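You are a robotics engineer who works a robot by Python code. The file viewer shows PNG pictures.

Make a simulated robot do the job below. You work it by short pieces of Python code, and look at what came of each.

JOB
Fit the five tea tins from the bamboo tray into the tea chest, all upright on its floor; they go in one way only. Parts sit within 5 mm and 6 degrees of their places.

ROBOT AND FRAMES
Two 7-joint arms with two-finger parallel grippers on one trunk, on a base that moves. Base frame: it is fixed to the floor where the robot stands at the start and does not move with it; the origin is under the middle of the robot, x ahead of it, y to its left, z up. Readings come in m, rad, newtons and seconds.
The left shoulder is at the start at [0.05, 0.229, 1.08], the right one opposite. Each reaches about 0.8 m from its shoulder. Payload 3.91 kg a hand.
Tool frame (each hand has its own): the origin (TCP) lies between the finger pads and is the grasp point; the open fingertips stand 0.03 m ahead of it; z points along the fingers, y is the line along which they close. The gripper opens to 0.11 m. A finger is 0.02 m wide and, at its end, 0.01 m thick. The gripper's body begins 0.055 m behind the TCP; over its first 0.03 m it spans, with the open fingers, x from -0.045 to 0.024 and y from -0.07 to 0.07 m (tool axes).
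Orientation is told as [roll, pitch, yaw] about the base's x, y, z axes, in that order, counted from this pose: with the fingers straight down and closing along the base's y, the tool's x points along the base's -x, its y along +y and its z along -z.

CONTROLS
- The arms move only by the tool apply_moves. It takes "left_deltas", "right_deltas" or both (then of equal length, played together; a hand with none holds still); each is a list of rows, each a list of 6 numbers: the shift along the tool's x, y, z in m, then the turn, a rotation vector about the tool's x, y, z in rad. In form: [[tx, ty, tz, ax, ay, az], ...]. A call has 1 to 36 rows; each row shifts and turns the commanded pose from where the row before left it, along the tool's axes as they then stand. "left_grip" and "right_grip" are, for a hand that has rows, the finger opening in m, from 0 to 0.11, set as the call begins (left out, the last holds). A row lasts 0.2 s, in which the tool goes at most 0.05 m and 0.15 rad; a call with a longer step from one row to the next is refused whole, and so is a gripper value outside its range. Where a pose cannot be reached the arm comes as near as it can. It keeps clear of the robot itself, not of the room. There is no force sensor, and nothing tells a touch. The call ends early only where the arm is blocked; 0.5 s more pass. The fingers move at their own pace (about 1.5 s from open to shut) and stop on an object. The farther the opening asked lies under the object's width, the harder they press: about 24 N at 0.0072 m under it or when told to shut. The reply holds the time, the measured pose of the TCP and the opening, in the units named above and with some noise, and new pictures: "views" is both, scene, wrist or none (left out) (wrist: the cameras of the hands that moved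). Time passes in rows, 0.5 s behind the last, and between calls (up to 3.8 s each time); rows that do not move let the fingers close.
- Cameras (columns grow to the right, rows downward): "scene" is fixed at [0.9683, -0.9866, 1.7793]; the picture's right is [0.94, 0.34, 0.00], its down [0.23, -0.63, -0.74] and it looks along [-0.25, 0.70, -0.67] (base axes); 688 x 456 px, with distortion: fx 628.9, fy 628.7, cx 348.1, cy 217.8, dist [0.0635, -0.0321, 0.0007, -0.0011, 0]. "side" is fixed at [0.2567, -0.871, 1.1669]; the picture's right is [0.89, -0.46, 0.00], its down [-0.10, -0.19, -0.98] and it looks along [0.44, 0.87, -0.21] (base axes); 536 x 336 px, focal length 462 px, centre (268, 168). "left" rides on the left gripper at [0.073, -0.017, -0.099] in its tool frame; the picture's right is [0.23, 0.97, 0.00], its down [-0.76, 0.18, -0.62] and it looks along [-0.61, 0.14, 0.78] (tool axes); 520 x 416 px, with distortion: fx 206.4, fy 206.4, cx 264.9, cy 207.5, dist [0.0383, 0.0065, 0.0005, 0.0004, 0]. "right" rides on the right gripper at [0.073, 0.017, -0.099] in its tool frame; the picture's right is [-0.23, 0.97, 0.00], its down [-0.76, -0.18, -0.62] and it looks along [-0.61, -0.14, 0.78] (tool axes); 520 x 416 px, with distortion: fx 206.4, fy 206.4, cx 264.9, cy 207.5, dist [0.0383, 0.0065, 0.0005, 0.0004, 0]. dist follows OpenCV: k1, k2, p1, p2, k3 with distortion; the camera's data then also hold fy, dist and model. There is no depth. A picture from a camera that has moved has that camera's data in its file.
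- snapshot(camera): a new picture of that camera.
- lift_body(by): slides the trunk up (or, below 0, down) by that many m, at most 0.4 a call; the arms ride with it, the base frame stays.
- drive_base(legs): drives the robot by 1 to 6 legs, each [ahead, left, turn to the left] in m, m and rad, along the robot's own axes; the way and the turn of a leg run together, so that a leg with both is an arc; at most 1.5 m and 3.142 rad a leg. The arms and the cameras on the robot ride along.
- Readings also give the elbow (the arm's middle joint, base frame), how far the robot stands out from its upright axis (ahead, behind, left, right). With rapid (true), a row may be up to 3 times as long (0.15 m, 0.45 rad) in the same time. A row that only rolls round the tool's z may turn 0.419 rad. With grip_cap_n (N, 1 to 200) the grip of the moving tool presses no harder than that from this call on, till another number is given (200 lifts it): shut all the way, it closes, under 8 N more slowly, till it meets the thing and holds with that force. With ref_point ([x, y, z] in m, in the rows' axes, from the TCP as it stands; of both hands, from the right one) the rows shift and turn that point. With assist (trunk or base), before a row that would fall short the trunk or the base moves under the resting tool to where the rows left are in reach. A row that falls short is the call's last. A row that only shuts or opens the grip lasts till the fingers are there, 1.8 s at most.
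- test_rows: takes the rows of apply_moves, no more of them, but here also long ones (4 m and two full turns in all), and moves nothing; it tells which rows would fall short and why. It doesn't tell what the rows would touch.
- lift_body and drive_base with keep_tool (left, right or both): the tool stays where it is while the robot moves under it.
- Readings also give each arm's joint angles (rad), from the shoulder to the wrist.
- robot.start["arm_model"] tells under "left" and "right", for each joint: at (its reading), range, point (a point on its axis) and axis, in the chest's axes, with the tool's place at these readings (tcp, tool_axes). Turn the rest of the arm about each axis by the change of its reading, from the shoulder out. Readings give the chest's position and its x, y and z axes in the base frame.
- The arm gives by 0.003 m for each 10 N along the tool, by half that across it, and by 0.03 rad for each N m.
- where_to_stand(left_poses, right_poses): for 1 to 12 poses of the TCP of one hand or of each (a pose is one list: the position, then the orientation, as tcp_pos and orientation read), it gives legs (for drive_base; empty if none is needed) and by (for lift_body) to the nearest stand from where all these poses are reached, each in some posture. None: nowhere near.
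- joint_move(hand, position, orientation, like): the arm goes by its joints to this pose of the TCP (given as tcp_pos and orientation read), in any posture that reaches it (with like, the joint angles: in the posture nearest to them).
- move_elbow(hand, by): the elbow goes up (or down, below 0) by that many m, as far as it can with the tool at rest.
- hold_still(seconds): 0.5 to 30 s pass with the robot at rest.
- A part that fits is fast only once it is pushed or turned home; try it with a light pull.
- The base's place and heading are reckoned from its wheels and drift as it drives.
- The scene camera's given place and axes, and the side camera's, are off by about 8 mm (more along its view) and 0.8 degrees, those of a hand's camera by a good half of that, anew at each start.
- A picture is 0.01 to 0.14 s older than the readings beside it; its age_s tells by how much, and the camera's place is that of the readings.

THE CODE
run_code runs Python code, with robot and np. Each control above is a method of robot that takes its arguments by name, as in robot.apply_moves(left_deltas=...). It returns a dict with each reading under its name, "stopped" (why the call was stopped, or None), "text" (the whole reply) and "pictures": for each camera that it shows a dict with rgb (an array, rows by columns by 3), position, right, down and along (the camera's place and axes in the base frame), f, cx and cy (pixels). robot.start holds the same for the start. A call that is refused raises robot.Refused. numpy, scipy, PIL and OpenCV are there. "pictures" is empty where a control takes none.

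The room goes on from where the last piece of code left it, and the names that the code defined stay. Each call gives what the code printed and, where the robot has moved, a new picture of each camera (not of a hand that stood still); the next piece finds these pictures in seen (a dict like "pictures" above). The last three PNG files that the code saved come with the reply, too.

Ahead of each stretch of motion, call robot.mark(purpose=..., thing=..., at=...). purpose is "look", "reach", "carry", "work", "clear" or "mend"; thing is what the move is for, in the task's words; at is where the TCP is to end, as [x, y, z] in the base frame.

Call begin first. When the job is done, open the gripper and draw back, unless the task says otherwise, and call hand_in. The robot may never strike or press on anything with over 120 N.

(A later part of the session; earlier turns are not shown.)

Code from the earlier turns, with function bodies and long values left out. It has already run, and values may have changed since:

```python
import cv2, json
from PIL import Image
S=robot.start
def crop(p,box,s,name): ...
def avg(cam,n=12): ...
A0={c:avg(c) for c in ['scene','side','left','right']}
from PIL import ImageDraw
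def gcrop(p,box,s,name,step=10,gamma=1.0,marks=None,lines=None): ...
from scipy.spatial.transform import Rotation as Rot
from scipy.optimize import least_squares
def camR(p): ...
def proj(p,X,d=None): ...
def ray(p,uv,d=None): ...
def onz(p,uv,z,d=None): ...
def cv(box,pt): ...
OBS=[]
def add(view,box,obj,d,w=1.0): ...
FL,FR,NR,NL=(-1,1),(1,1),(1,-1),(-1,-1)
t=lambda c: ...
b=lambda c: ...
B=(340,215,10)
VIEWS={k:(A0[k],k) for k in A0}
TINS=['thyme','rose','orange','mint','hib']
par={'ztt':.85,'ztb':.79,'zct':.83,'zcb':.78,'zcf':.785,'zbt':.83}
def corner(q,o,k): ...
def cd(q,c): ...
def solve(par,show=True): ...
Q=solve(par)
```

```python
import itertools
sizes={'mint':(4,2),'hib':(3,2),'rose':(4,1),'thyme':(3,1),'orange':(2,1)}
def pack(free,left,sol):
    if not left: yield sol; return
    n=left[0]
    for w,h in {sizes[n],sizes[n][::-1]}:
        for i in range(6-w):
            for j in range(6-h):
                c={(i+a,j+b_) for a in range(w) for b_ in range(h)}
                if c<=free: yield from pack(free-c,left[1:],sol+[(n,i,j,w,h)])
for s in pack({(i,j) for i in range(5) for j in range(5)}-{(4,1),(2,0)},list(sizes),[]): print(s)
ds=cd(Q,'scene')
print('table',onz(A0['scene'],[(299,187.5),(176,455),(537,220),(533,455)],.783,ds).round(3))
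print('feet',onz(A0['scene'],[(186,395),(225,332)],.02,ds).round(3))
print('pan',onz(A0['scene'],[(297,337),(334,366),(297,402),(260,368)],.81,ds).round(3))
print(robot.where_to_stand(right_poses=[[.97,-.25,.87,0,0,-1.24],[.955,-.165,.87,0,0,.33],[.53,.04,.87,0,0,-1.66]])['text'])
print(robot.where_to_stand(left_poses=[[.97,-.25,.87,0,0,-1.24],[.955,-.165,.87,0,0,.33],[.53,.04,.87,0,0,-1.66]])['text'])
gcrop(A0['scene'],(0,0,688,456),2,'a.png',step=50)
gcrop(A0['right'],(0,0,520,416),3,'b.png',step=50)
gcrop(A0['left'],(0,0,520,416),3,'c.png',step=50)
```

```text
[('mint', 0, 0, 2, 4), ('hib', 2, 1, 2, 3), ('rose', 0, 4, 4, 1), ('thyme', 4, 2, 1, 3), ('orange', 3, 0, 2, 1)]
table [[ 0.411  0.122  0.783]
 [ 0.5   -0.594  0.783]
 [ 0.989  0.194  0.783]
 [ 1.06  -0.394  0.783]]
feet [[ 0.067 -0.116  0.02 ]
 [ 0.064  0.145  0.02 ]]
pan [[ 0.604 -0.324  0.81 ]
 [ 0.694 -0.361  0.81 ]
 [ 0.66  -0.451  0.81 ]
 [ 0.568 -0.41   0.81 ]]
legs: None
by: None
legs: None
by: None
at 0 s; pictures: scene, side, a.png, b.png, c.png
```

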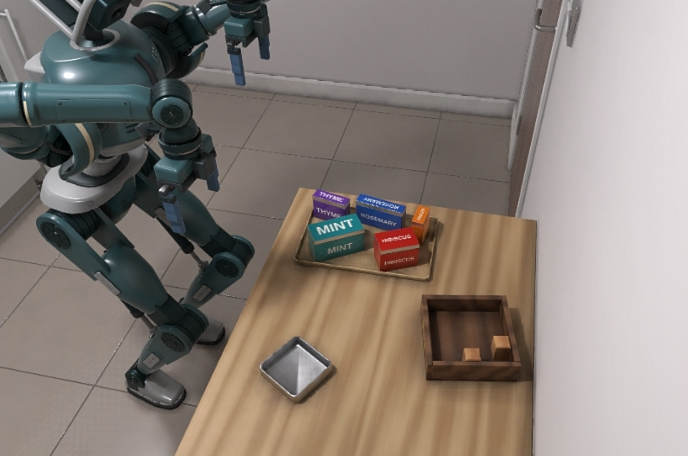

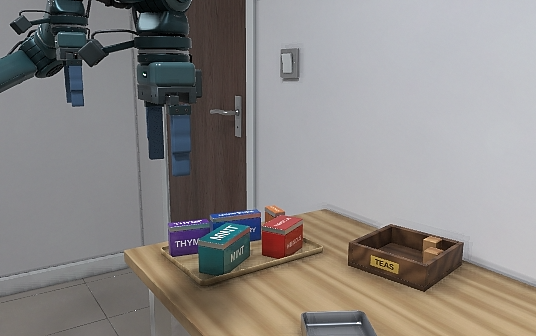

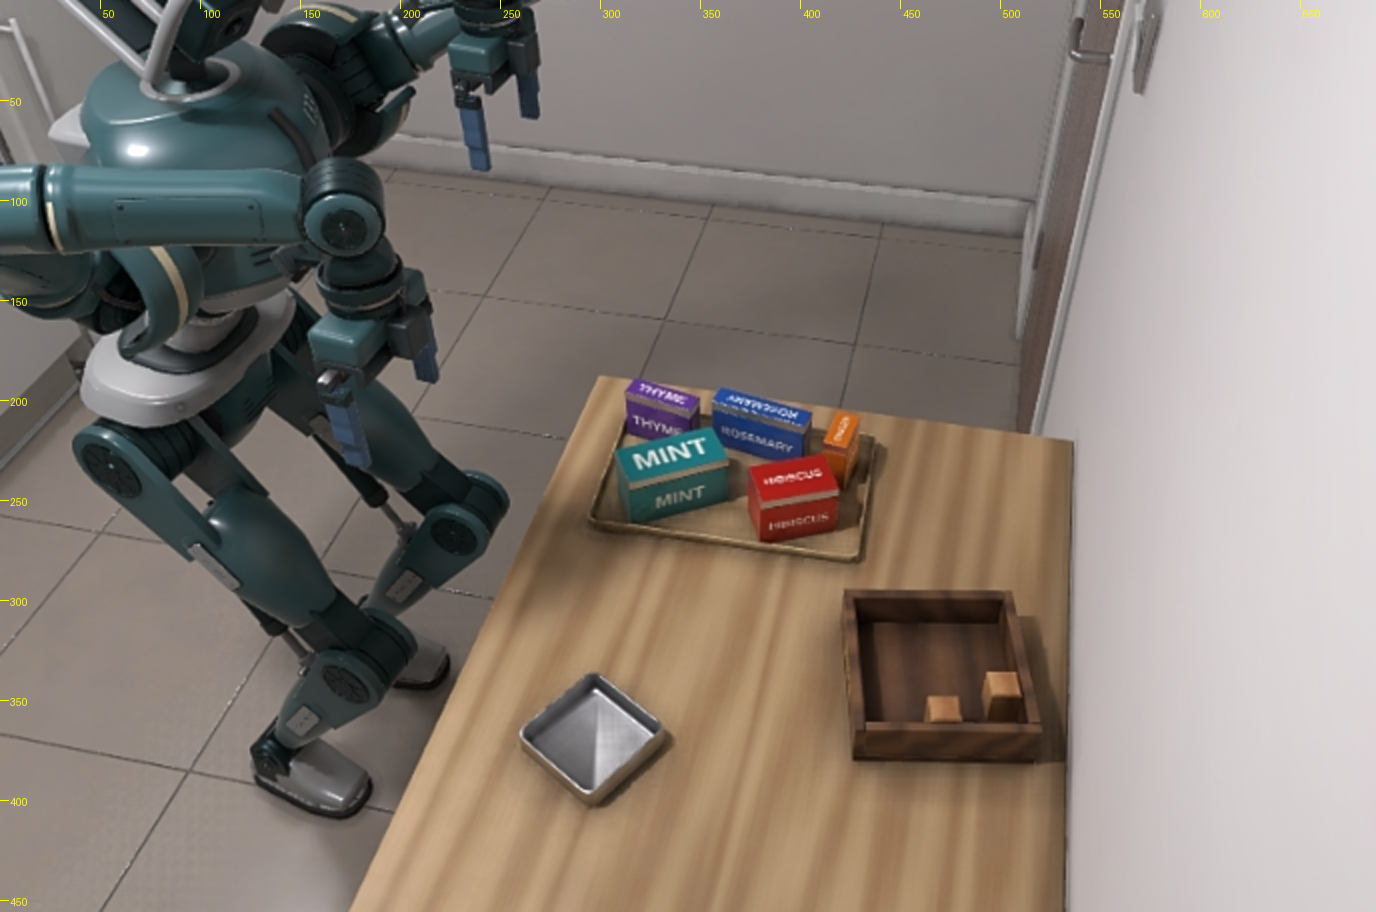

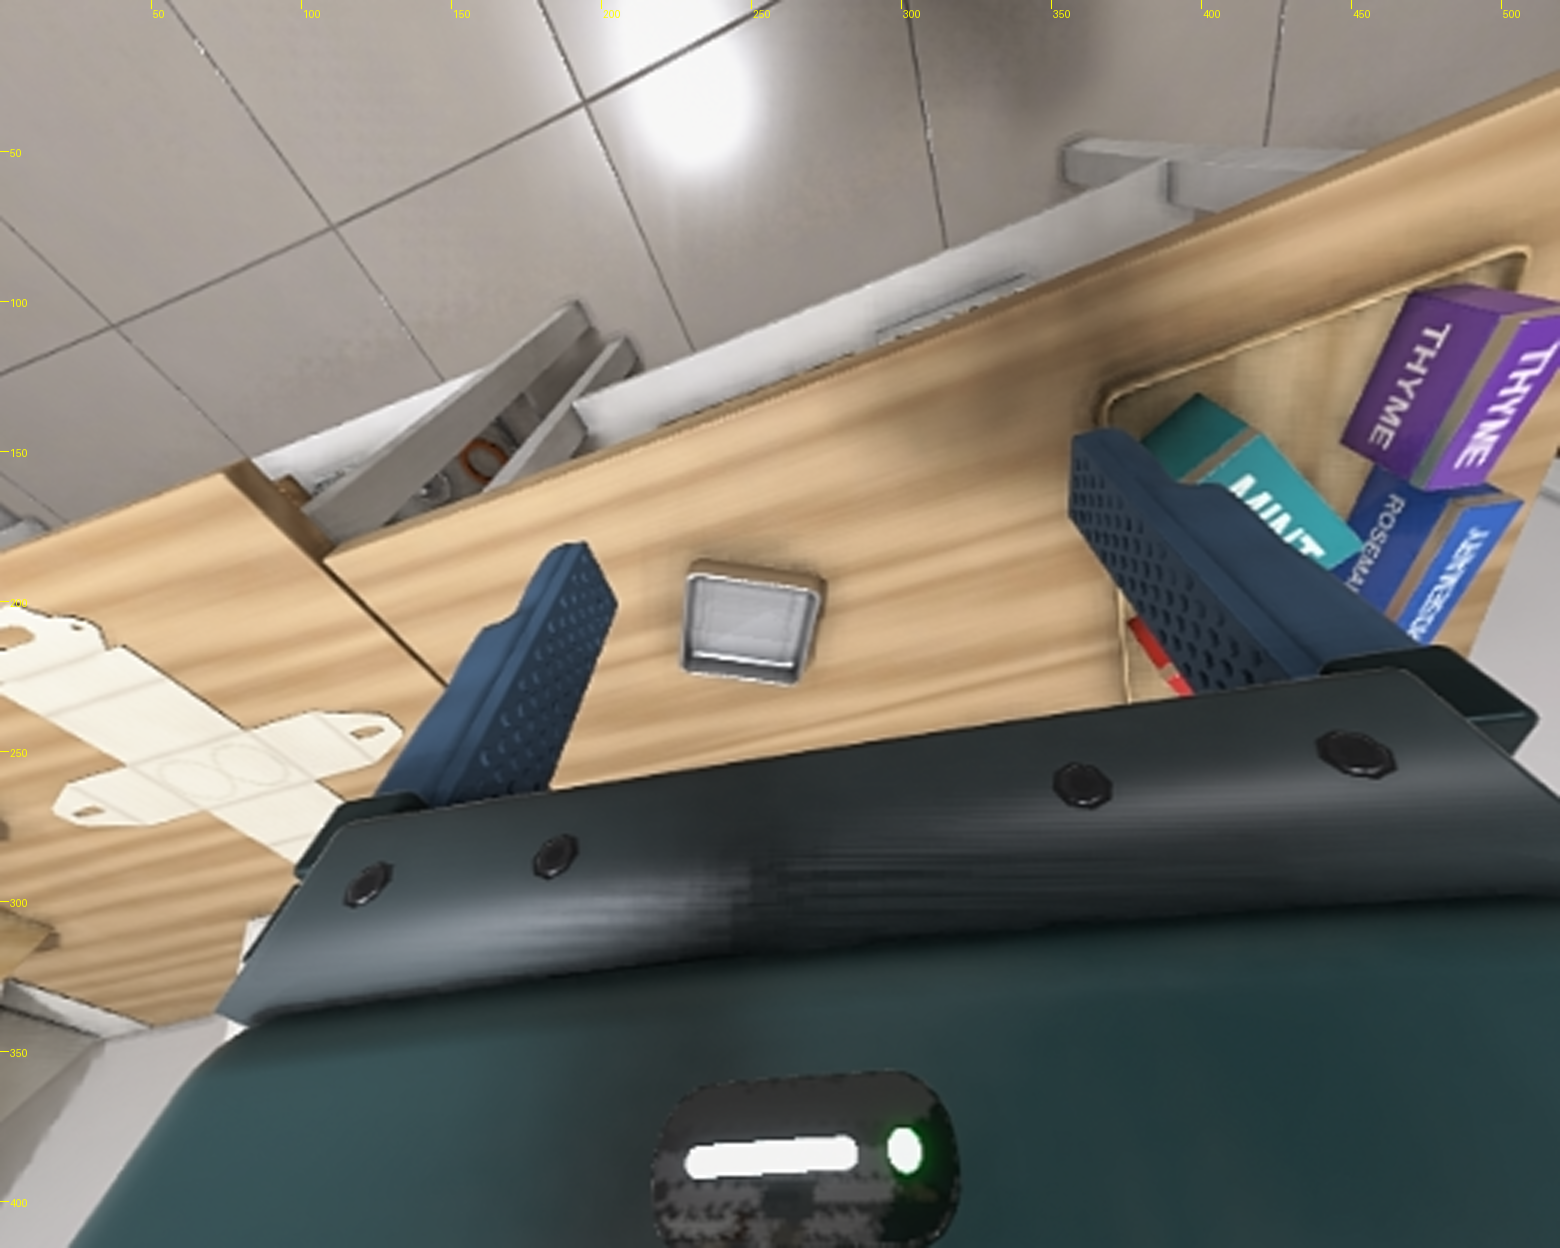

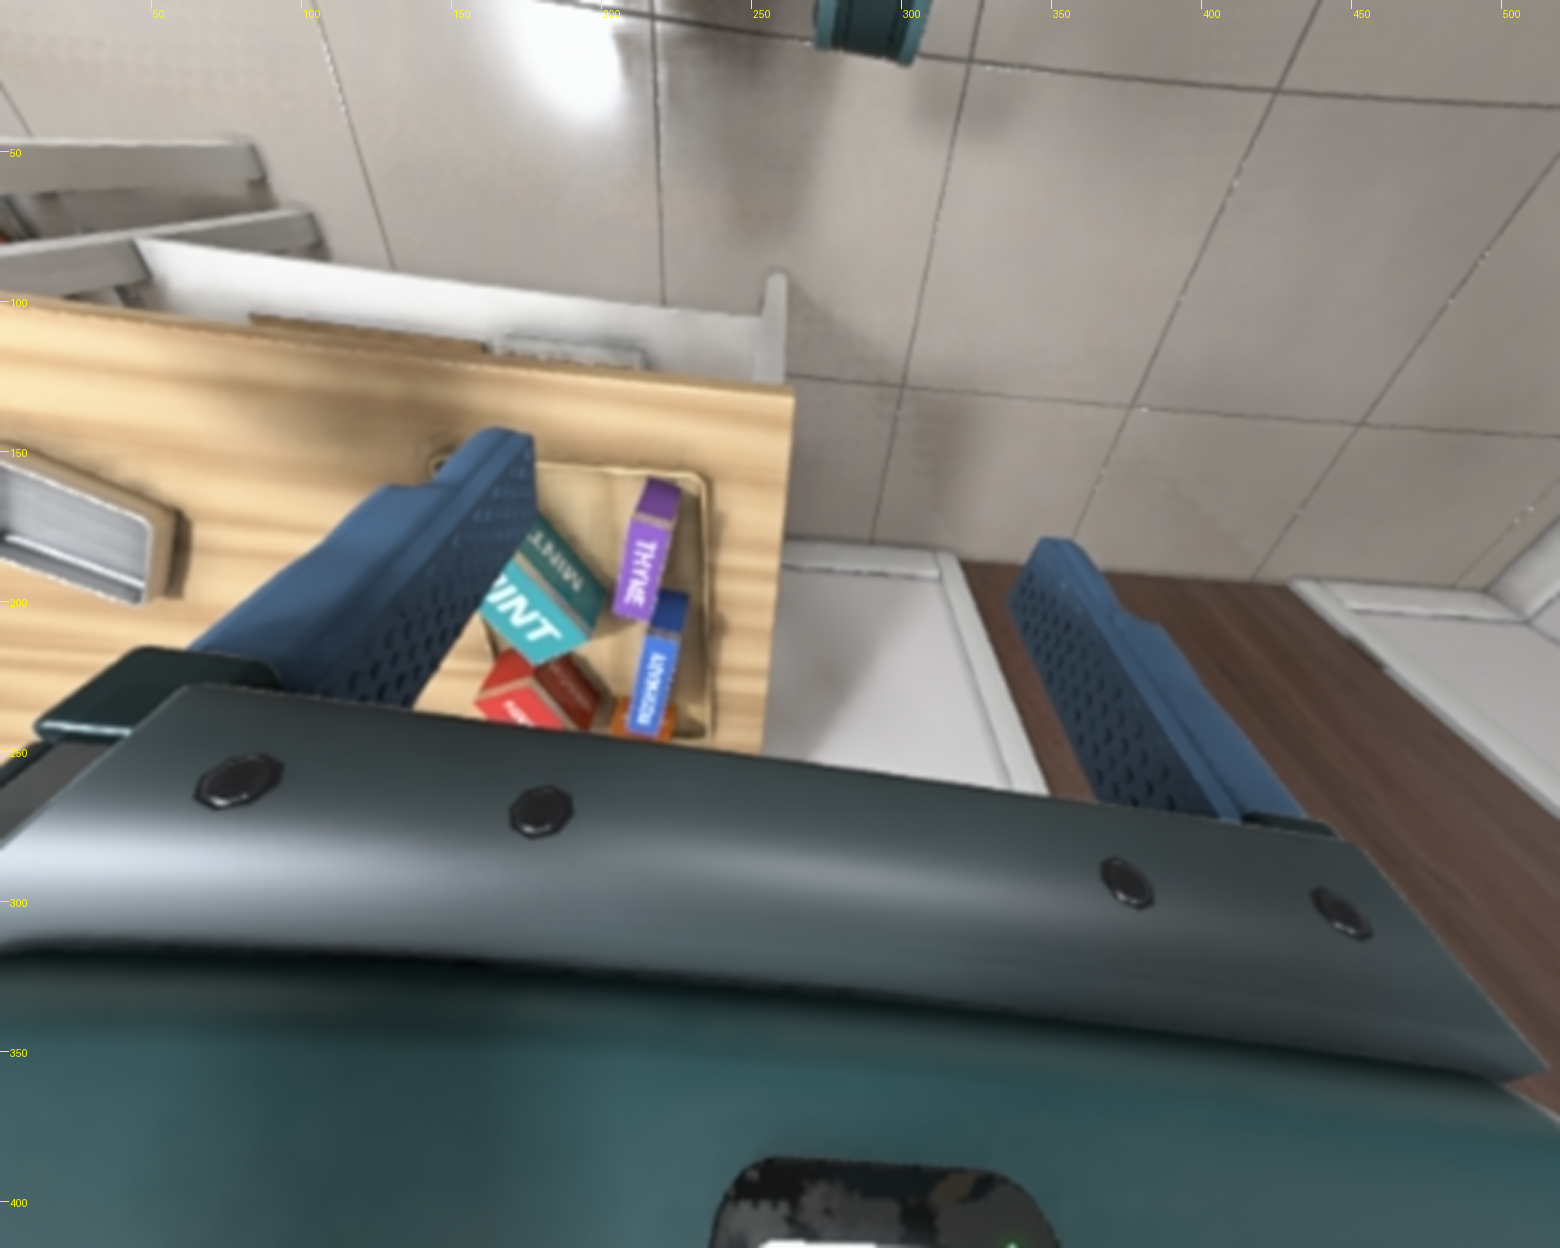

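```python
a=Q['cout.a']; U=np.array([np.cos(a),np.sin(a)]); V=np.array([-np.sin(a),np.cos(a)]); C=np.array([Q['cout.x'],Q['cout.y']]); cs=.029
pl={'hib':(.5,0),'rose':(-1,2),'mint':(-1.5,-2),'thyme':(2,1),'orange':(1.5,-2)}
for n,(i,j) in pl.items():
    p=C+cs*(i*U+j*V)
    for yaw in [a,a-np.pi/2,a+np.pi/2]:
        for h in ['right','left']:
            r=robot.where_to_stand(**{h+'_poses':[[p[0],p[1],.87,0,0,yaw]]})
            print(n,p.round(3),round(yaw,2),h,r['text'].replace('\n',' '))
```

```text
hib [ 0.922 -0.206] 0.33 right legs: [[0.15, -0.075, 0.0], [0.0, 0.0, 1.047]] by: 0.0
hib [ 0.922 -0.206] 0.33 left legs: [[0.15, -0.225, 0.0], [0.0, 0.0, -1.047]] by: 0.0
hib [ 0.922 -0.206] -1.24 right legs: [[0.15, -0.075, 0.0], [0.0, 0.0, 1.047]] by: 0.0
hib [ 0.922 -0.206] -1.24 left legs: [[0.15, -0.225, 0.0], [0.0, 0.0, -1.047]] by: 0.0
hib [ 0.922 -0.206] 1.9 right legs: [[0.15, -0.075, 0.0], [0.0, 0.0, 1.047]] by: 0.0
hib [ 0.922 -0.206] 1.9 left legs: [[0.15, -0.225, 0.0], [0.0, 0.0, -1.047]] by: 0.0
rose [ 0.862 -0.165] 0.33 right legs: [[0.15, -0.075, 0.0], [0.0, 0.0, 1.047]] by: 0.0
rose [ 0.862 -0.165] 0.33 left legs: [[0.15, -0.225, 0.0], [0.0, 0.0, -1.047]] by: 0.0
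rose [ 0.862 -0.165] -1.24 right legs: [[0.15, -0.075, 0.0], [0.0, 0.0, 1.047]] by: 0.0
rose [ 0.862 -0.165] -1.24 left legs: [[0.15, -0.225, 0.0], [0.0, 0.0, -1.047]] by: 0.0
rose [ 0.862 -0.165] 1.9 right legs: [[0.15, -0.075, 0.0], [0.0, 0.0, 1.047]] by: 0.0
rose [ 0.862 -0.165] 1.9 left legs: [[0.15, -0.225, 0.0], [0.0, 0.0, -1.047]] by: 0.0
mint [ 0.886 -0.28 ] 0.33 right legs: [[0.15, -0.15, 0.0], [0.0, 0.0, 1.047]] by: 0.0
mint [ 0.886 -0.28 ] 0.33 left legs: [[0.15, -0.3, 0.0], [0.0, 0.0, -1.047]] by: 0.0
mint [ 0.886 -0.28 ] -1.24 right legs: [[0.15, -0.15, 0.0], [0.0, 0.0, 1.047]] by: 0.0
mint [ 0.886 -0.28 ] -1.24 left legs: [[0.15, -0.3, 0.0], [0.0, 0.0, -1.047]] by: 0.0
mint [ 0.886 -0.28 ] 1.9 right legs: [[0.15, -0.15, 0.0], [0.0, 0.0, 1.047]] by: 0.0
mint [ 0.886 -0.28 ] 1.9 left legs: [[0.15, -0.3, 0.0], [0.0, 0.0, -1.047]] by: 0.0
thyme [ 0.954 -0.165] 0.33 right legs: [[0.525, 0.45, 0.0], [0.0, 0.0, 0.262]] by: 0.0
thyme [ 0.954 -0.165] 0.33 left legs: [[0.15, -0.075, 0.0], [0.0, 0.0, -1.571]] by: 0.0
thyme [ 0.954 -0.165] -1.24 right legs: [[0.525, 0.45, 0.0], [0.0, 0.0, 0.262]] by: 0.0
thyme [ 0.954 -0.165] -1.24 left legs: [[0.15, -0.075, 0.0], [0.0, 0.0, -1.571]] by: 0.0
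thyme [ 0.954 -0.165] 1.9 right legs: [[0.525, 0.45, 0.0], [0.0, 0.0, 0.262]] by: 0.0
thyme [ 0.954 -0.165] 1.9 left legs: [[0.15, -0.075, 0.0], [0.0, 0.0, -1.571]] by: 0.0
orange [ 0.968 -0.252] 0.33 right legs: None by: None
orange [ 0.968 -0.252] 0.33 left legs: None by: None
orange [ 0.968 -0.252] -1.24 right legs: None by: None
orange [ 0.968 -0.252] -1.24 left legs: None by: None
orange [ 0.968 -0.252] 1.9 right legs: None by: None
orange [ 0.968 -0.252] 1.9 left legs: None by: None
at 0 s; pictures: scene, side
```

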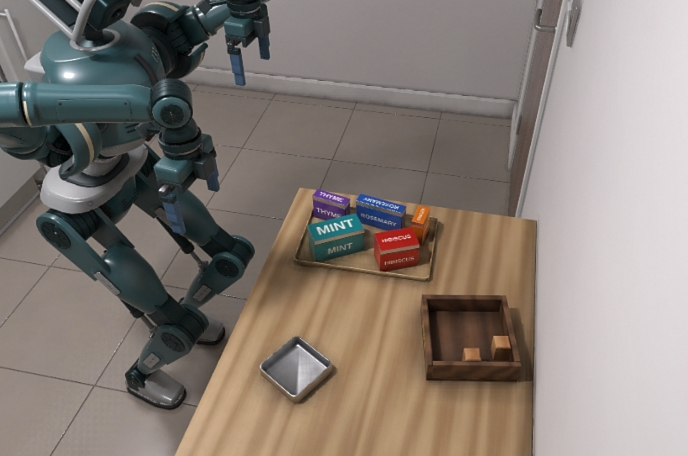

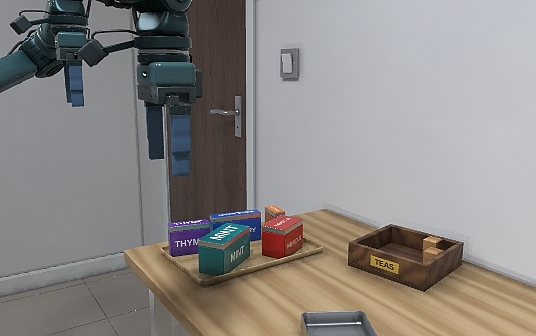

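```python
def ony(p,uv,y,d=None):
    c,v=ray(p,uv,d); return c+v*((y-c[1])/v[:,1])[:,None]
sc=A0['scene']
print('R knee hub',ony(sc,[(173,340)],-.175,ds).round(3),'R knee front',ony(sc,[(208,320)],-.09,ds).round(3),'L knee front',ony(sc,[(254,252)],.17,ds).round(3),'L hub',ony(sc,[(227,266)],.085,ds).round(3))
print('R hip hub',ony(sc,[(55,233)],-.19,ds).round(3),'pelvis',ony(sc,[(85,210)],-.18,ds).round(3))
dr=cd(Q,'right'); dl=cd(Q,'left')
print('leg feet R',onz(A0['right'],[(355,48),(355,60),(211,113),(192,101)],0,dr).round(3))
print('leg feet L',onz(A0['left'],[(256,91),(262,91),(104,70)],0,dl).round(3))
def tri(rs):
    M=0;b_=0
    for c,v in rs:
        v=v.ravel()/np.linalg.norm(v); A=np.eye(3)-np.outer(v,v); M=M+A; b_=b_+A@c
    X=np.linalg.solve(M,b_); return X,[np.linalg.norm(np.cross(X-c,v.ravel()/np.linalg.norm(v))) for c,v in rs]
print('shelf',tri([ray(A0['right'],[(191,134)],dr),ray(A0['left'],[(45,79)],dl)]),tri([ray(A0['right'],[(388,53)],dr),ray(A0['left'],[(254,105)],dl)]))
print('thing',tri([ray(A0['right'],[(342,91)],dr),ray(A0['left'],[(214,118)],dl)]),tri([ray(A0['right'],[(292,110)],dr),ray(A0['left'],[(165,111)],dl)]))
AM=S['arm_model']
def fk(h,q,full=False):
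    m=AM[h]; R=np.eye(3); t_=np.zeros(3); pts=[]; axs=[]
    for i in range(7):
        p=R@np.array(m['point'][i])+t_; ax=R@np.array(m['axis'][i]); ax/=np.linalg.norm(ax); pts.append(p); axs.append(ax)
        Ri=Rot.from_rotvec(ax*(q[i]-m['at'][i])).as_matrix()
        R=Ri@R; t_=Ri@(t_-p)+p
    P_=R@np.array(m['tcp'])+t_; RR=R@np.array(m['tool_axes']).T
    return (P_,RR,np.array(pts),np.array(axs)) if full else (P_,RR)
R0=np.diag([-1.,1,-1])
def Rof(rpy): return Rot.from_euler('xyz',rpy).as_matrix()@R0
def rpyof(R): return Rot.from_matrix(R@R0.T).as_euler('xyz')
def ik(h,p,R,q0,w=.02):
    lo,hi=np.array(AM[h]['range']).T
    def f(q):
        P_,RR=fk(h,q); return np.r_[(P_-p)*10,Rot.from_matrix(RR@R.T).as_rotvec()*3,w*(q-q0)]
    s=least_squares(f,np.clip(q0,lo+.031,hi-.031),bounds=(lo+.03,hi-.03),max_nfev=60)
    return s.x,np.linalg.norm(s.fun[:3])/10,np.linalg.norm(s.fun[3:6])/3
for q4 in [.035,.2,.4,.6,.8,1.0]:
    q=np.array(AM['right']['at']); q[3]=q4; P_,RR,pts,ax=fk('right',q,True); print(q4,np.linalg.norm(pts[5]-pts[1]).round(3),end='; ')
```

```text
R knee hub [[ 0.146 -0.175  0.414]] R knee front [[ 0.205 -0.09   0.422]] L knee front [[0.218 0.17  0.443]] L hub [[0.174 0.085 0.451]]
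R hip hub [[-0.09  -0.19   0.749]] pelvis [[ 0.022 -0.18   0.847]]
leg feet R [[ 0.463  0.102  0.   ]
 [ 0.506  0.105  0.   ]
 [ 0.563 -0.622  0.   ]
 [ 0.489 -0.694  0.   ]]
leg feet L [[ 0.469  0.097  0.   ]
 [ 0.462  0.127  0.   ]
 [ 0.556 -0.63   0.   ]]
shelf (array([ 0.554766  , -0.62973453,  0.33820045]), [np.float64(0.0008306209470437125), np.float64(0.0008306209470436071)]) (array([0.46430597, 0.09682179, 0.33236758]), [np.float64(0.001784615210314926), np.float64(0.00178461521031483)])
thing (array([ 0.53348585, -0.04882319,  0.36300913]), [np.float64(0.002767090900298035), np.float64(0.002767090900297901)]) (array([ 0.54593568, -0.2245561 ,  0.38250759]), [np.float64(0.0012942173530374665), np.float64(0.001294217353037381)])
0.035 0.611; 0.2 0.611; 0.4 0.606; 0.6 0.595; 0.8 0.577; 1.0 0.555;
at 0 s; pictures: none, as the robot has not moved
```

```python
dsd=cd(Q,'side')
tcp=np.array(S['right_tcp_pos']); Rt=Rof(S['right_orientation'])
def boxlines(p,d,lo,hi,R,t_):
    L=[]
    for i in range(3):
        for s1 in (0,1):
            for s2 in (0,1):
                a_=np.array(lo,float); j,k=(i+1)%3,(i+2)%3
                a_[j]=(lo,hi)[s1][j]; a_[k]=(lo,hi)[s2][k]; b_=a_.copy(); b_[i]=hi[i]
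                L.append([tuple(x) for x in proj(p,np.linspace(a_,b_,6)@R.T+t_,d)])
    return L
def gl(p,d,tcp,Rt,w=.11):
    return boxlines(p,d,(-.045,-.07,-.085),(.024,.07,-.055),Rt,tcp)+boxlines(p,d,(-.01,w/2,-.03),(.01,w/2+.01,.03),Rt,tcp)+boxlines(p,d,(-.01,-w/2-.01,-.03),(.01,-w/2,.03),Rt,tcp)
gcrop(A0['side'],(60,0,230,190),6,'a.png',gamma=.7,lines=gl(A0['side'],dsd,tcp,Rt))
gcrop(A0['scene'],(130,70,240,245),6,'b.png',gamma=.7,lines=gl(A0['scene'],ds,tcp,Rt))
print('switch',tri([ray(A0['scene'],[(572,22)],ds),ray(A0['side'],[(290,64)],dsd)]))
nrm=np.array([.9928,.12]); tg=np.array([-.12,.9928])
def stand(dist,th,tt):
    Rb=Rot.from_euler('z',th).as_matrix(); off=(Rb@[.05,-.229,0])[:2]
    c=nrm*(.4227-dist)+tg*(tt-off@tg); return np.r_[c,1.08],Rb
D=np.radians
def tinp(n,off=0): return np.array([Q[n+'.x'],Q[n+'.y']])+off*np.array([np.cos(Q[n+'.a']),np.sin(Q[n+'.a'])])
seq=[('orange',tinp('orange'),D(90),C+cs*(1.5*U-2*V),a),('hib',tinp('hib'),Q['hib.a'],C+cs*.5*U,a+np.pi/2),('rose',tinp('rose',-.015),Q['rose.a'],C+cs*(-1*U+2*V),a),('mint',tinp('mint',-.043),Q['mint.a'],C+cs*(-1.5*U-2*V),a+np.pi/2),('thyme',tinp('thyme'),Q['thyme.a']+np.pi/2,C+cs*(2*U+V),a)]
cb,Rb=stand(.26,D(62),-.27); print(cb)
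for q0 in [np.array(AM['right']['at']),np.array(AM['right']['at'])*[1,1,1,1,1,-1,1]+[0,0,0,0,np.pi,0,np.pi]]:
    q=q0.copy()
    for n,p1,y1,p2,y2 in seq:
        for p,y in((p1,y1),(p2,y2)):
            q,e1,e2=ik('right',Rb.T@(np.r_[p,.865]-cb),Rb.T@Rof([0,0,y]),q)
            print(n,q.round(2),round(e1,4),round(e2,3),'elbow',(Rb@fk('right',q,True)[2][3]+cb).round(2))
    print()
```

```text
switch (array([0.96194408, 0.36889192, 1.18867153]), [np.float64(0.00020630724985421832), np.float64(0.00020630724985372823)])
[ 0.18313028 -0.15919426  1.08      ]
orange [-1.12  1.97  0.92  1.81 -1.52  1.31 -2.97] 0.0212 0.093 elbow [ 0.72 -0.24  1.13]
orange [-1.12  1.51  1.08  1.02 -1.59  1.51 -2.97] 0.0074 0.025 elbow [ 0.68 -0.37  1.07]
hib [-1.12  1.6   1.03  2.03 -1.6   1.48 -2.14] 0.0 0.0 elbow [ 0.7  -0.34  1.08]
hib [-0.82  2.44 -0.88  1.27 -2.77 -0.91 -2.09] 0.0 0.0 elbow [ 0.68 -0.17  1.23]
rose [-0.62  2.54 -0.23  2.21 -2.83 -0.04  0.26] 0.0661 0.351 elbow [ 0.64 -0.16  1.27]
rose [-0.7   2.54 -0.82  1.55 -2.83 -0.74 -0.44] 0.009 0.029 elbow [ 0.65 -0.16  1.26]
mint [-0.38  2.44 -0.05  2.48 -1.29  0.65 -1.85] 0.0255 0.054 elbow [ 0.64 -0.22  1.29]
mint [-0.77  2.46 -1.1   1.46 -2.56 -0.86 -2.4 ] 0.0 0.0 elbow [ 0.67 -0.18  1.24]
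thyme [-0.7   2.54  0.42  2.28 -1.26  0.76 -2.41] 0.0001 0.0 elbow [ 0.64 -0.14  1.27]
thyme [-0.61  1.82  0.13  1.04 -1.13  1.27 -2.89] 0.0 0.0 elbow [ 0.7  -0.31  1.13]

orange [-0.8   2.17  0.4   1.7   1.96 -1.06 -0.1 ] 0.0 0.0 elbow [ 0.7  -0.21  1.19]
orange [-0.31  1.85 -0.39  0.95  2.24 -1.21 -0.01] 0.0001 0.0 elbow [ 0.69 -0.33  1.15]
hib [-0.36  2.29 -0.21  2.03  2.07 -0.78  0.82] 0.0 0.0 elbow [ 0.66 -0.25  1.26]
hib [-0.04  1.9  -0.55  1.27  2.1  -1.15 -1.32] 0.0 0.0 elbow [ 0.68 -0.34  1.17]
rose [-0.66  2.54  0.19  2.02  2.15 -0.73  1.77] 0.0001 0.0 elbow [ 0.64 -0.15  1.27]
rose [-0.12  2.09 -0.6   1.58  2.22 -0.95  0.41] 0.0 0.0 elbow [ 0.67 -0.32  1.22]
mint [-0.39  2.54 -0.08  2.48  1.92 -0.56  1.24] 0.0255 0.054 elbow [ 0.62 -0.2   1.31]
mint [-0.8   2.47 -1.12  1.46  0.63  0.88  0.71] 0.0 0.0 elbow [ 0.67 -0.17  1.23]
thyme [-0.52  2.54  0.04  2.19 -0.65  0.57  2.97] 0.0487 0.249 elbow [ 0.63 -0.18  1.29]
thyme [-0.8   2.27 -0.54  1.04 -0.1   1.    2.97] 0.0 0.0 elbow [ 0.69 -0.2   1.2 ]
at 0 s; pictures: a.png, b.png
```

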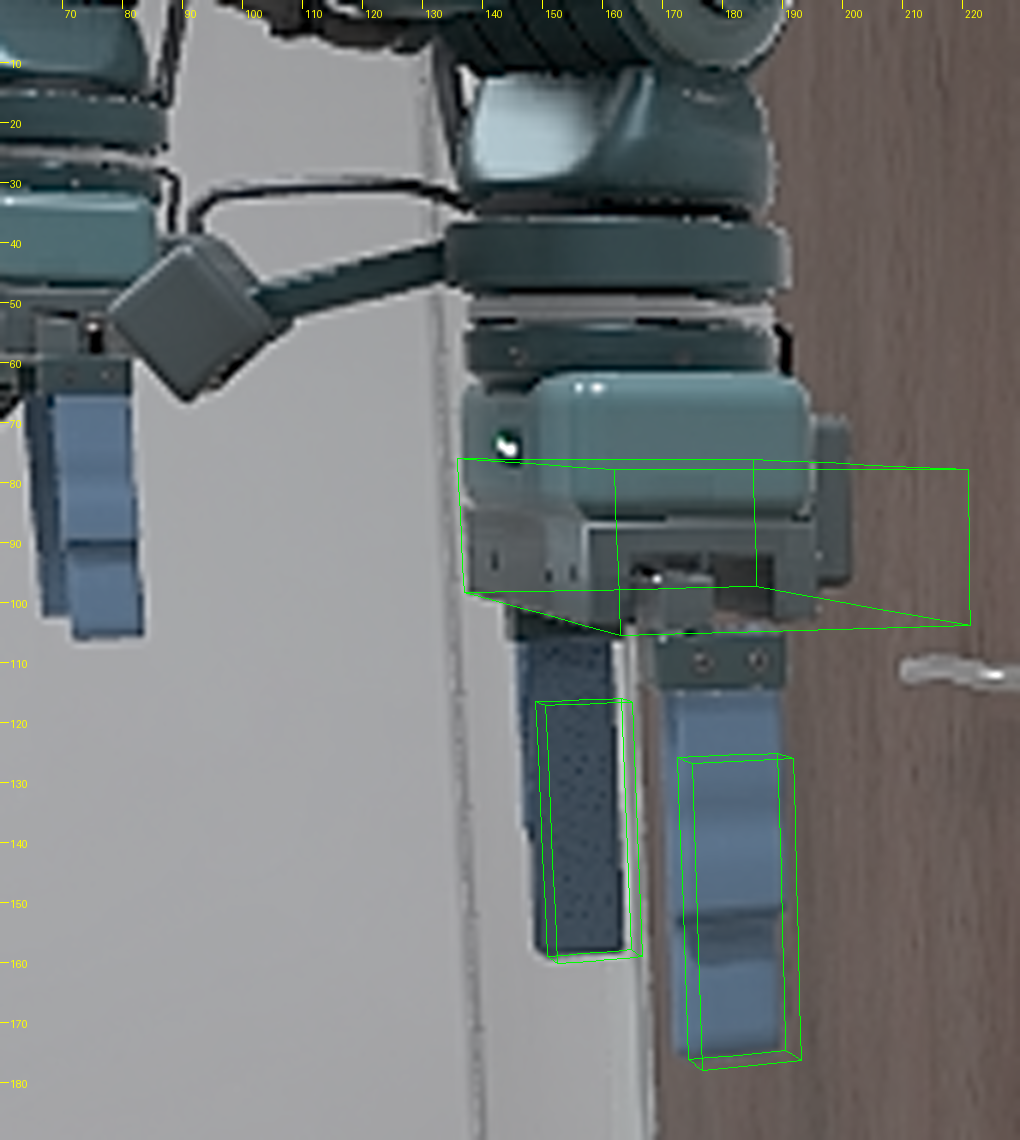

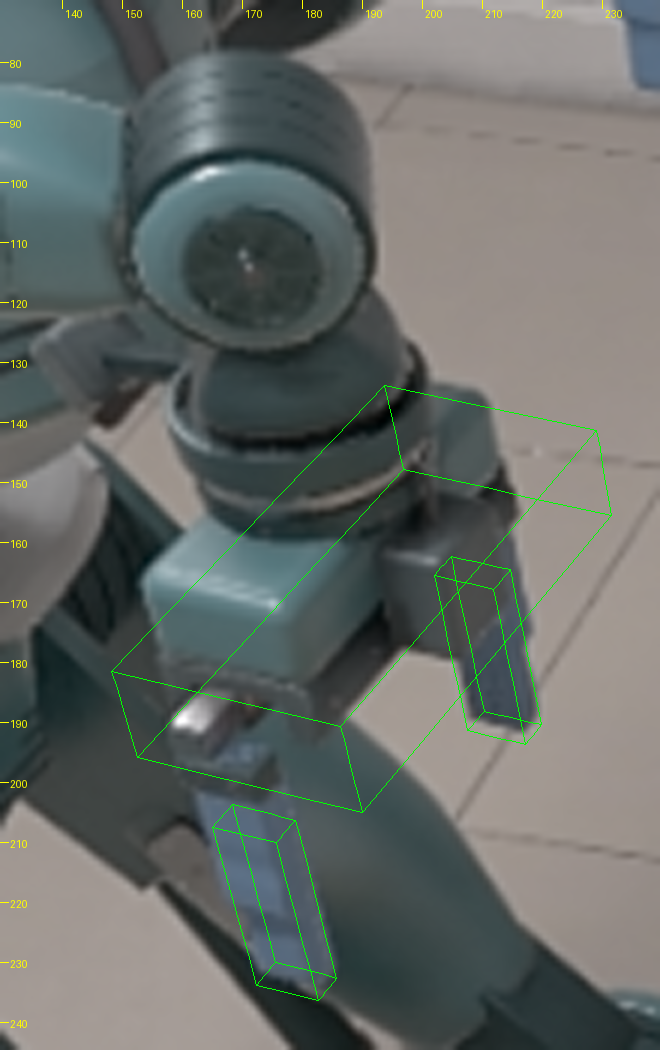

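```python
lo,hi=np.array(AM['right']['range']).T
def Rtool(yaw,tilt=0): return Rof([0,-tilt,yaw])   # tilt>0: fingers point forward, away from the camera side
def ikm(p,R,q0):
    def f(q):
        P_,RR=fk('right',q)
        m=np.minimum(q-lo,hi-q)
        return np.r_[(P_-p)*100,Rot.from_matrix(RR@R.T).as_rotvec()*30,np.maximum(.5-m,0)**2*3,.01*(q-q0)]
    s=least_squares(f,np.clip(q0,lo+.001,hi-.001),bounds=(lo,hi),max_nfev=80)
    return s.x,np.linalg.norm(s.fun[:3])/100+np.linalg.norm(s.fun[3:6])/30*.1
def trial(dist,th,tt,tilt,zc=1.08,show=False):
    cb,Rb=stand(dist,D(th),tt); cb[2]=zc
    sq=[('orange',tinp('orange'),D(-90),C+cs*(1.5*U-2*V),a,tilt),('hib',tinp('hib'),Q['hib.a'],C+cs*.5*U,a-np.pi/2,0),('rose',tinp('rose',-.015),Q['rose.a'],C+cs*(-1*U+2*V),a,0),('mint',tinp('mint',.043),Q['mint.a'],C+cs*(-1.5*U-2*V),a-np.pi/2,0),('thyme',tinp('thyme'),Q['thyme.a']-np.pi/2,C+cs*(2*U+V),a,tilt)]
    out=[]
    for n,p1,y1,p2,y2,tl in sq:
        for p,y in((p1,y1),(p2,y2)):
            q0=np.array(AM['right']['at']); hd=np.arctan2(p[1]-cb[1]+.07,p[0]-cb[0]-.22)+.5; q0[6]=-np.pi+hd-y; q0[1]=1.9; q0[4]=-1.3
            q,e=ikm(Rb.T@(np.r_[p,.865]-cb),Rb.T@Rtool(y,tl),q0)
            m=np.minimum(q-lo,hi-q); out.append(f'{m.min():.2f}(q{m.argmin()+1})'+('!' if e>.001 else ''))
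            if show: print(n,q.round(2),round(e,4),'elbow',(Rb@fk('right',q,True)[2][3]+cb).round(2))
    print(dist,th,tt,round(tilt,2),zc,cb.round(3),' '.join(out))
for th in (55,68):
  for tt in (-.37,-.45,-.52):
    for tl in (0,D(12)): trial(.26,th,tt,tl)
```

```text
0.26 55 -0.37 0 1.08 [ 0.192 -0.233  1.08 ] 0.03(q2)! 0.06(q7)! 0.26(q1) 0.35(q1) 0.00(q2)! 0.43(q1) 0.18(q2) 0.49(q6) 0.00(q1)! 0.07(q1)!
0.26 55 -0.37 0.21 1.08 [ 0.192 -0.233  1.08 ] 0.00(q1)! 0.25(q7) 0.26(q1) 0.35(q1) 0.00(q2)! 0.43(q1) 0.18(q2) 0.49(q6) 0.00(q1)! 0.26(q1)
0.26 55 -0.45 0 1.08 [ 0.202 -0.312  1.08 ] 0.00(q1)! 0.06(q1)! 0.07(q2) 0.17(q1) 0.00(q1)! 0.22(q1) 0.00(q2)! 0.48(q1) 0.00(q1)! 0.00(q1)!
0.26 55 -0.45 0.21 1.08 [ 0.202 -0.312  1.08 ] 0.00(q2)! 0.26(q1) 0.07(q2) 0.17(q1) 0.00(q1)! 0.22(q1) 0.00(q2)! 0.48(q1) 0.00(q1)! 0.10(q1)
0.26 55 -0.52 0 1.08 [ 0.21  -0.382  1.08 ] 0.00(q1)! 0.00(q1)! 0.00(q1)! 0.02(q1)! 0.00(q1)! 0.06(q1)! 0.00(q1)! 0.31(q1) 0.00(q1)! 0.00(q1)!
0.26 55 -0.52 0.21 1.08 [ 0.21  -0.382  1.08 ] 0.00(q1)! 0.13(q1) 0.00(q1)! 0.02(q1)! 0.00(q1)! 0.06(q1)! 0.00(q1)! 0.31(q1) 0.00(q1)! 0.00(q1)!
0.26 68 -0.37 0 1.08 [ 0.198 -0.281  1.08 ] 0.17(q1) 0.21(q7) 0.46(q1) 0.47(q6) 0.16(q2) 0.46(q6) 0.34(q1) 0.26(q6) 0.09(q2) 0.30(q7)
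0.26 68 -0.37 0.21 1.08 [ 0.198 -0.281  1.08 ] 0.06(q1) 0.31(q7) 0.46(q1) 0.47(q6) 0.16(q2) 0.46(q6) 0.34(q1) 0.26(q6) 0.01(q2)! 0.51(q7)
0.26 68 -0.45 0 1.08 [ 0.208 -0.361  1.08 ] 0.00(q1)! 0.28(q7) 0.22(q1) 0.46(q1) 0.00(q1)! 0.48(q1) 0.14(q2) 0.39(q6) 0.00(q2)! 0.14(q1)
0.26 68 -0.45 0.21 1.08 [ 0.208 -0.361  1.08 ] 0.00(q1)! 0.48(q7) 0.22(q1) 0.46(q1) 0.00(q1)! 0.48(q1) 0.14(q2) 0.39(q6) 0.00(q2)! 0.35(q1)
0.26 68 -0.52 0 1.08 [ 0.216 -0.43   1.08 ] 0.00(q1)! 0.17(q1) 0.05(q1)! 0.22(q1) 0.00(q1)! 0.24(q1) 0.00(q2)! 0.57(q1) 0.00(q1)! 0.00(q1)!
0.26 68 -0.52 0.21 1.08 [ 0.216 -0.43   1.08 ] 0.00(q1)! 0.40(q1) 0.05(q1)! 0.22(q1) 0.00(q1)! 0.24(q1) 0.00(q2)! 0.57(q1) 0.00(q1)! 0.13(q1)
at 0 s; pictures: none, as the robot has not moved
```

```python
for th in (72,80,88):
  for tt in (-.33,-.39):
    trial(.26,th,tt,0)
def rows_between(p0,R0_,p1,R1,rv=None):
    return list(R0_.T@(p1-p0))+list(Rot.from_matrix(R0_.T@R1).as_rotvec() if rv is None else rv)
def virt(dist,th,tt,idx,verbose=True):
    cb,Rb=stand(dist,D(th),tt)
    sq=[('orange',tinp('orange'),D(-90),C+cs*(1.5*U-2*V),a),('hib',tinp('hib'),Q['hib.a'],C+cs*.5*U,a-np.pi/2),('rose',tinp('rose',-.015),Q['rose.a'],C+cs*(-1*U+2*V),a),('mint',tinp('mint',.043),Q['mint.a'],C+cs*(-1.5*U-2*V),a-np.pi/2),('thyme',tinp('thyme'),Q['thyme.a']-np.pi/2,C+cs*(2*U+V),a)]
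    p=np.array(S['right_tcp_pos']); y=0; rows=[]
    for i in idx:
        n,p1,y1,p2,y2=sq[i]
        for pp,yy in((p1,y1),(p2,y2)):
            t_=Rb.T@(np.r_[pp,.865]-cb)+[0,0,1.08]; yy=yy-D(th)
            for k in (2,1):
                pn=p+(t_-p)/k; yn=y+(yy-y)/k
                rows.append(rows_between(p,Rtool(y),pn,Rtool(yn))); p,y=pn,yn
    r=robot.test_rows(right_deltas=[[float(x) for x in r_] for r_ in rows]); print(th,tt,idx,r['text'][:900]); return r
for th in (72,80):
    r=virt(.26,th,-.37,[0,1,2]); r=virt(.26,th,-.37,[3,4])
print(r.keys())
```

```text
0.26 72 -0.33 0 1.08 [ 0.195 -0.257  1.08 ] 0.34(q1) 0.13(q7) 0.55(q4) 0.32(q6) 0.30(q1) 0.30(q6) 0.33(q4) 0.19(q6) 0.23(q2) 0.32(q7)
0.26 72 -0.39 0 1.08 [ 0.202 -0.317  1.08 ] 0.16(q1) 0.26(q7) 0.46(q1) 0.43(q6) 0.16(q1) 0.44(q6) 0.34(q1) 0.24(q6) 0.09(q2) 0.35(q7)
0.26 80 -0.33 0 1.08 [ 0.199 -0.29   1.08 ] 0.48(q1) 0.12(q7) 0.40(q6) 0.24(q6) 0.42(q1) 0.23(q6) 0.31(q4) 0.14(q6) 0.33(q2) 0.32(q7)
0.26 80 -0.39 0 1.08 [ 0.206 -0.349  1.08 ] 0.26(q1) 0.25(q7) 0.57(q1) 0.31(q6) 0.24(q1) 0.31(q6) 0.46(q1) 0.18(q6) 0.19(q2) 0.41(q7)
0.26 88 -0.33 0 1.08 [ 0.203 -0.322  1.08 ] 0.59(q1) 0.10(q7) 0.29(q6) 0.18(q6) 0.53(q1) 0.17(q6) 0.31(q4) 0.11(q6) 0.40(q4) 0.26(q6)
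0.26 88 -0.39 0 1.08 [ 0.21  -0.382  1.08 ] 0.39(q1) 0.23(q7) 0.46(q6) 0.23(q6) 0.35(q1) 0.23(q6) 0.50(q4) 0.14(q6) 0.29(q1) 0.35(q6)
72 -0.37 [0, 1, 2] every row is in reach
72 -0.37 [3, 4] every row is in reach
80 -0.37 [0, 1, 2] every row is in reach
80 -0.37 [3, 4] every row is in reach
dict_keys(['stopped', 'text', 'every row is in reach', 'pictures'])
at 0 s; pictures: scene, side
```

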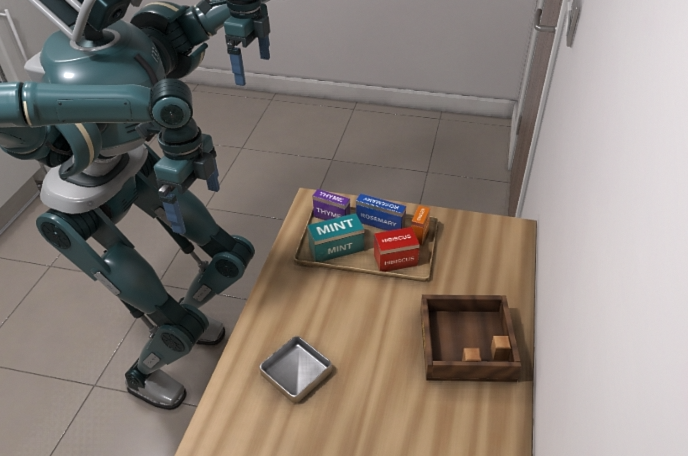

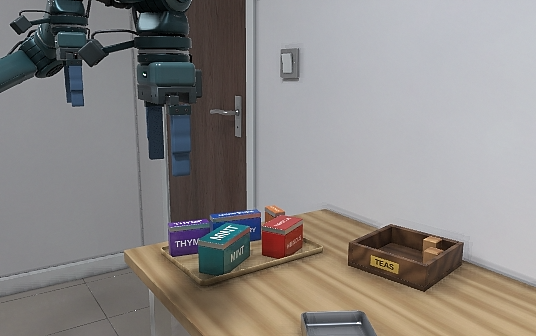

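```python
TH=D(76); cb,Rb=stand(.26,TH,-.38); print(cb)
leg=Rot.from_euler('z',-TH/2).apply([cb[0],cb[1],0])[:2]*(TH/2)/np.sin(TH/2); print(leg)
for s in np.linspace(.1,1,10):
    th=TH*s; c=Rot.from_euler('z',th/2).apply([*leg,0])[:2]*s*np.sin(th/2)/(th/2)
    pts=Rot.from_euler('z',th).apply([[.23,-.18,0],[.03,-.2,0],[-.15,-.2,0],[-.295,-.15,0]])[:,:2]+c
    assert (.4227-pts@nrm).min()>.0, s
print('end clearance knee/hip/hip/back',(.4227-pts@nrm).round(3))
po=tinp('orange')
robot.mark(purpose='reach',thing='orange tea tin',at=[float(po[0]),float(po[1]),.862])
r=robot.drive_base(legs=[[float(leg[0]),float(leg[1]),float(TH)]])
print(r['text'])
```

```text
[ 0.20293444 -0.32304064  1.08      ]
[-0.04197976 -0.408817  ]
end clearance knee/hip/hip/back [0.01  0.062 0.127 0.225]
t: 4.1
left_tcp_pos: [0.1706, 0.0419, 1.1326]
left_orientation: [-0.001, -0.001, 1.347]
left_width: 0.1099
left_joint angles: [2.009, 0.559, -1.25, 1.868, 2.126, -1.953, 1.48]
left_elbow: [-0.1036, 0.0607, 1.1986]
right_tcp_pos: [0.5694, 0.0279, 1.0745]
right_orientation: [0.0, 0.0, 1.345]
right_width: 0.11
right_joint angles: [-0.37, 2.386, 0.548, 1.799, -0.833, 1.438, -2.583]
right_elbow: [0.6517, -0.2607, 1.2913]
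trunk travel left (down, up): [-0.3, 0.203]
robot x, y, heading: [0.1986, -0.3106, 1.347]
stands out: [0.459, 0.295, 0.443, 0.508]
chest position: [0.1967, -0.3086, 1.0804]
chest axes: [[0.2239, 0.9746, 0.0], [-0.9746, 0.2239, -0.0003], [-0.0003, 0.0001, 1.0]]
cut short: leg 1
at 4 s; pictures: scene, right, left, side
```

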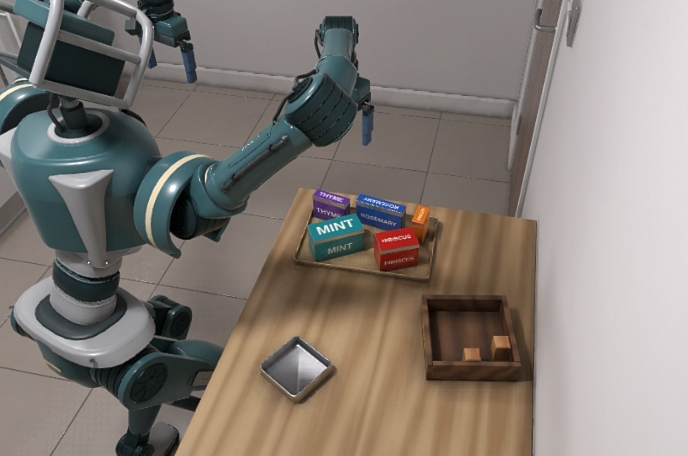

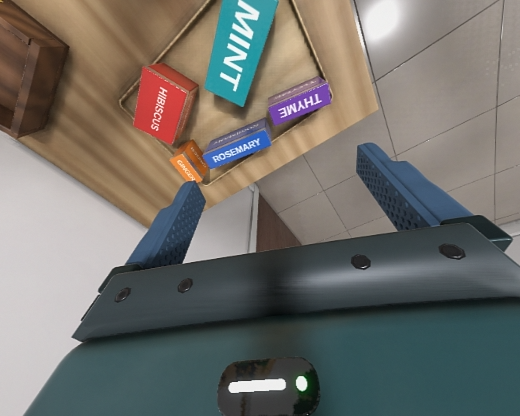

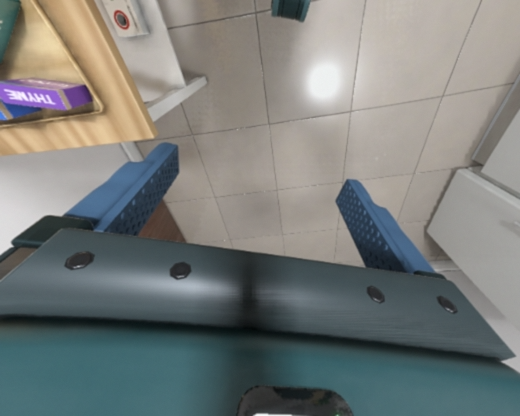

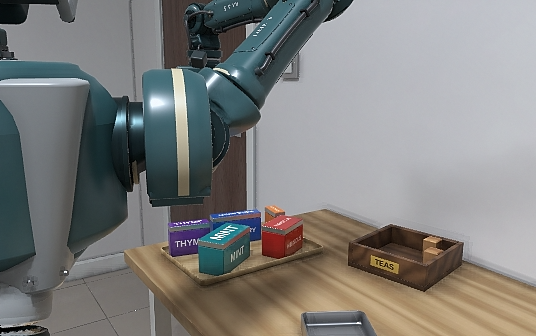

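```python
print(r['stopped'],{k:v for k,v in r.items() if k not in('pictures','text')}.keys())
LAST=r
A1={c:avg(c) for c in ['scene','side','left','right']}
d=np.abs(A1['scene']['f32']-A0['scene']['f32']).mean(2)
print('chest diff',d[290:385,415:525].mean(),'tray diff',d[190:275,300:440].mean(),'pan',d[335:405,258:336].mean())
g=lambda p,b_:p['f32'][b_[1]:b_[3],b_[0]:b_[2]].mean(2)
for b_ in[(415,290,525,385),(300,190,440,275),(258,335,336,405)]: print(cv2.phaseCorrelate(g(A0['scene'],b_),g(A1['scene'],b_)))
gcrop(A1['right'],(110,0,350,200),6,'a.png',gamma=.9)
print({k:v for k,v in A1['right'].items() if k in('position','right','down','along')})
```

```text
None dict_keys(['stopped', 't', 'left_tcp_pos', 'left_orientation', 'left_width', 'left_joint angles', 'left_elbow', 'right_tcp_pos', 'right_orientation', 'right_width', 'right_joint angles', 'right_elbow', 'trunk travel left (down, up)', 'robot x, y, heading', 'stands out', 'chest position', 'chest axes', 'cut short'])
chest diff 4.6506405 tray diff 6.8147244 pan 9.776017
((-0.03549118109611982, 0.12536712215712242), 0.9328000423808892)
((0.013555974304125584, -0.08068841264250892), 0.9142024684099503)
((-0.10172120373984228, 0.05985029912280737), 0.7121507336695989)
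{'position': array([ 0.5367, -0.0395,  1.174 ]), 'right': array([-0.8982,  0.4397,  0.0025]), 'down': array([0.3449, 0.7009, 0.6243]), 'along': array([ 0.2728,  0.5616, -0.7812])}
at 4 s; pictures: a.png
```

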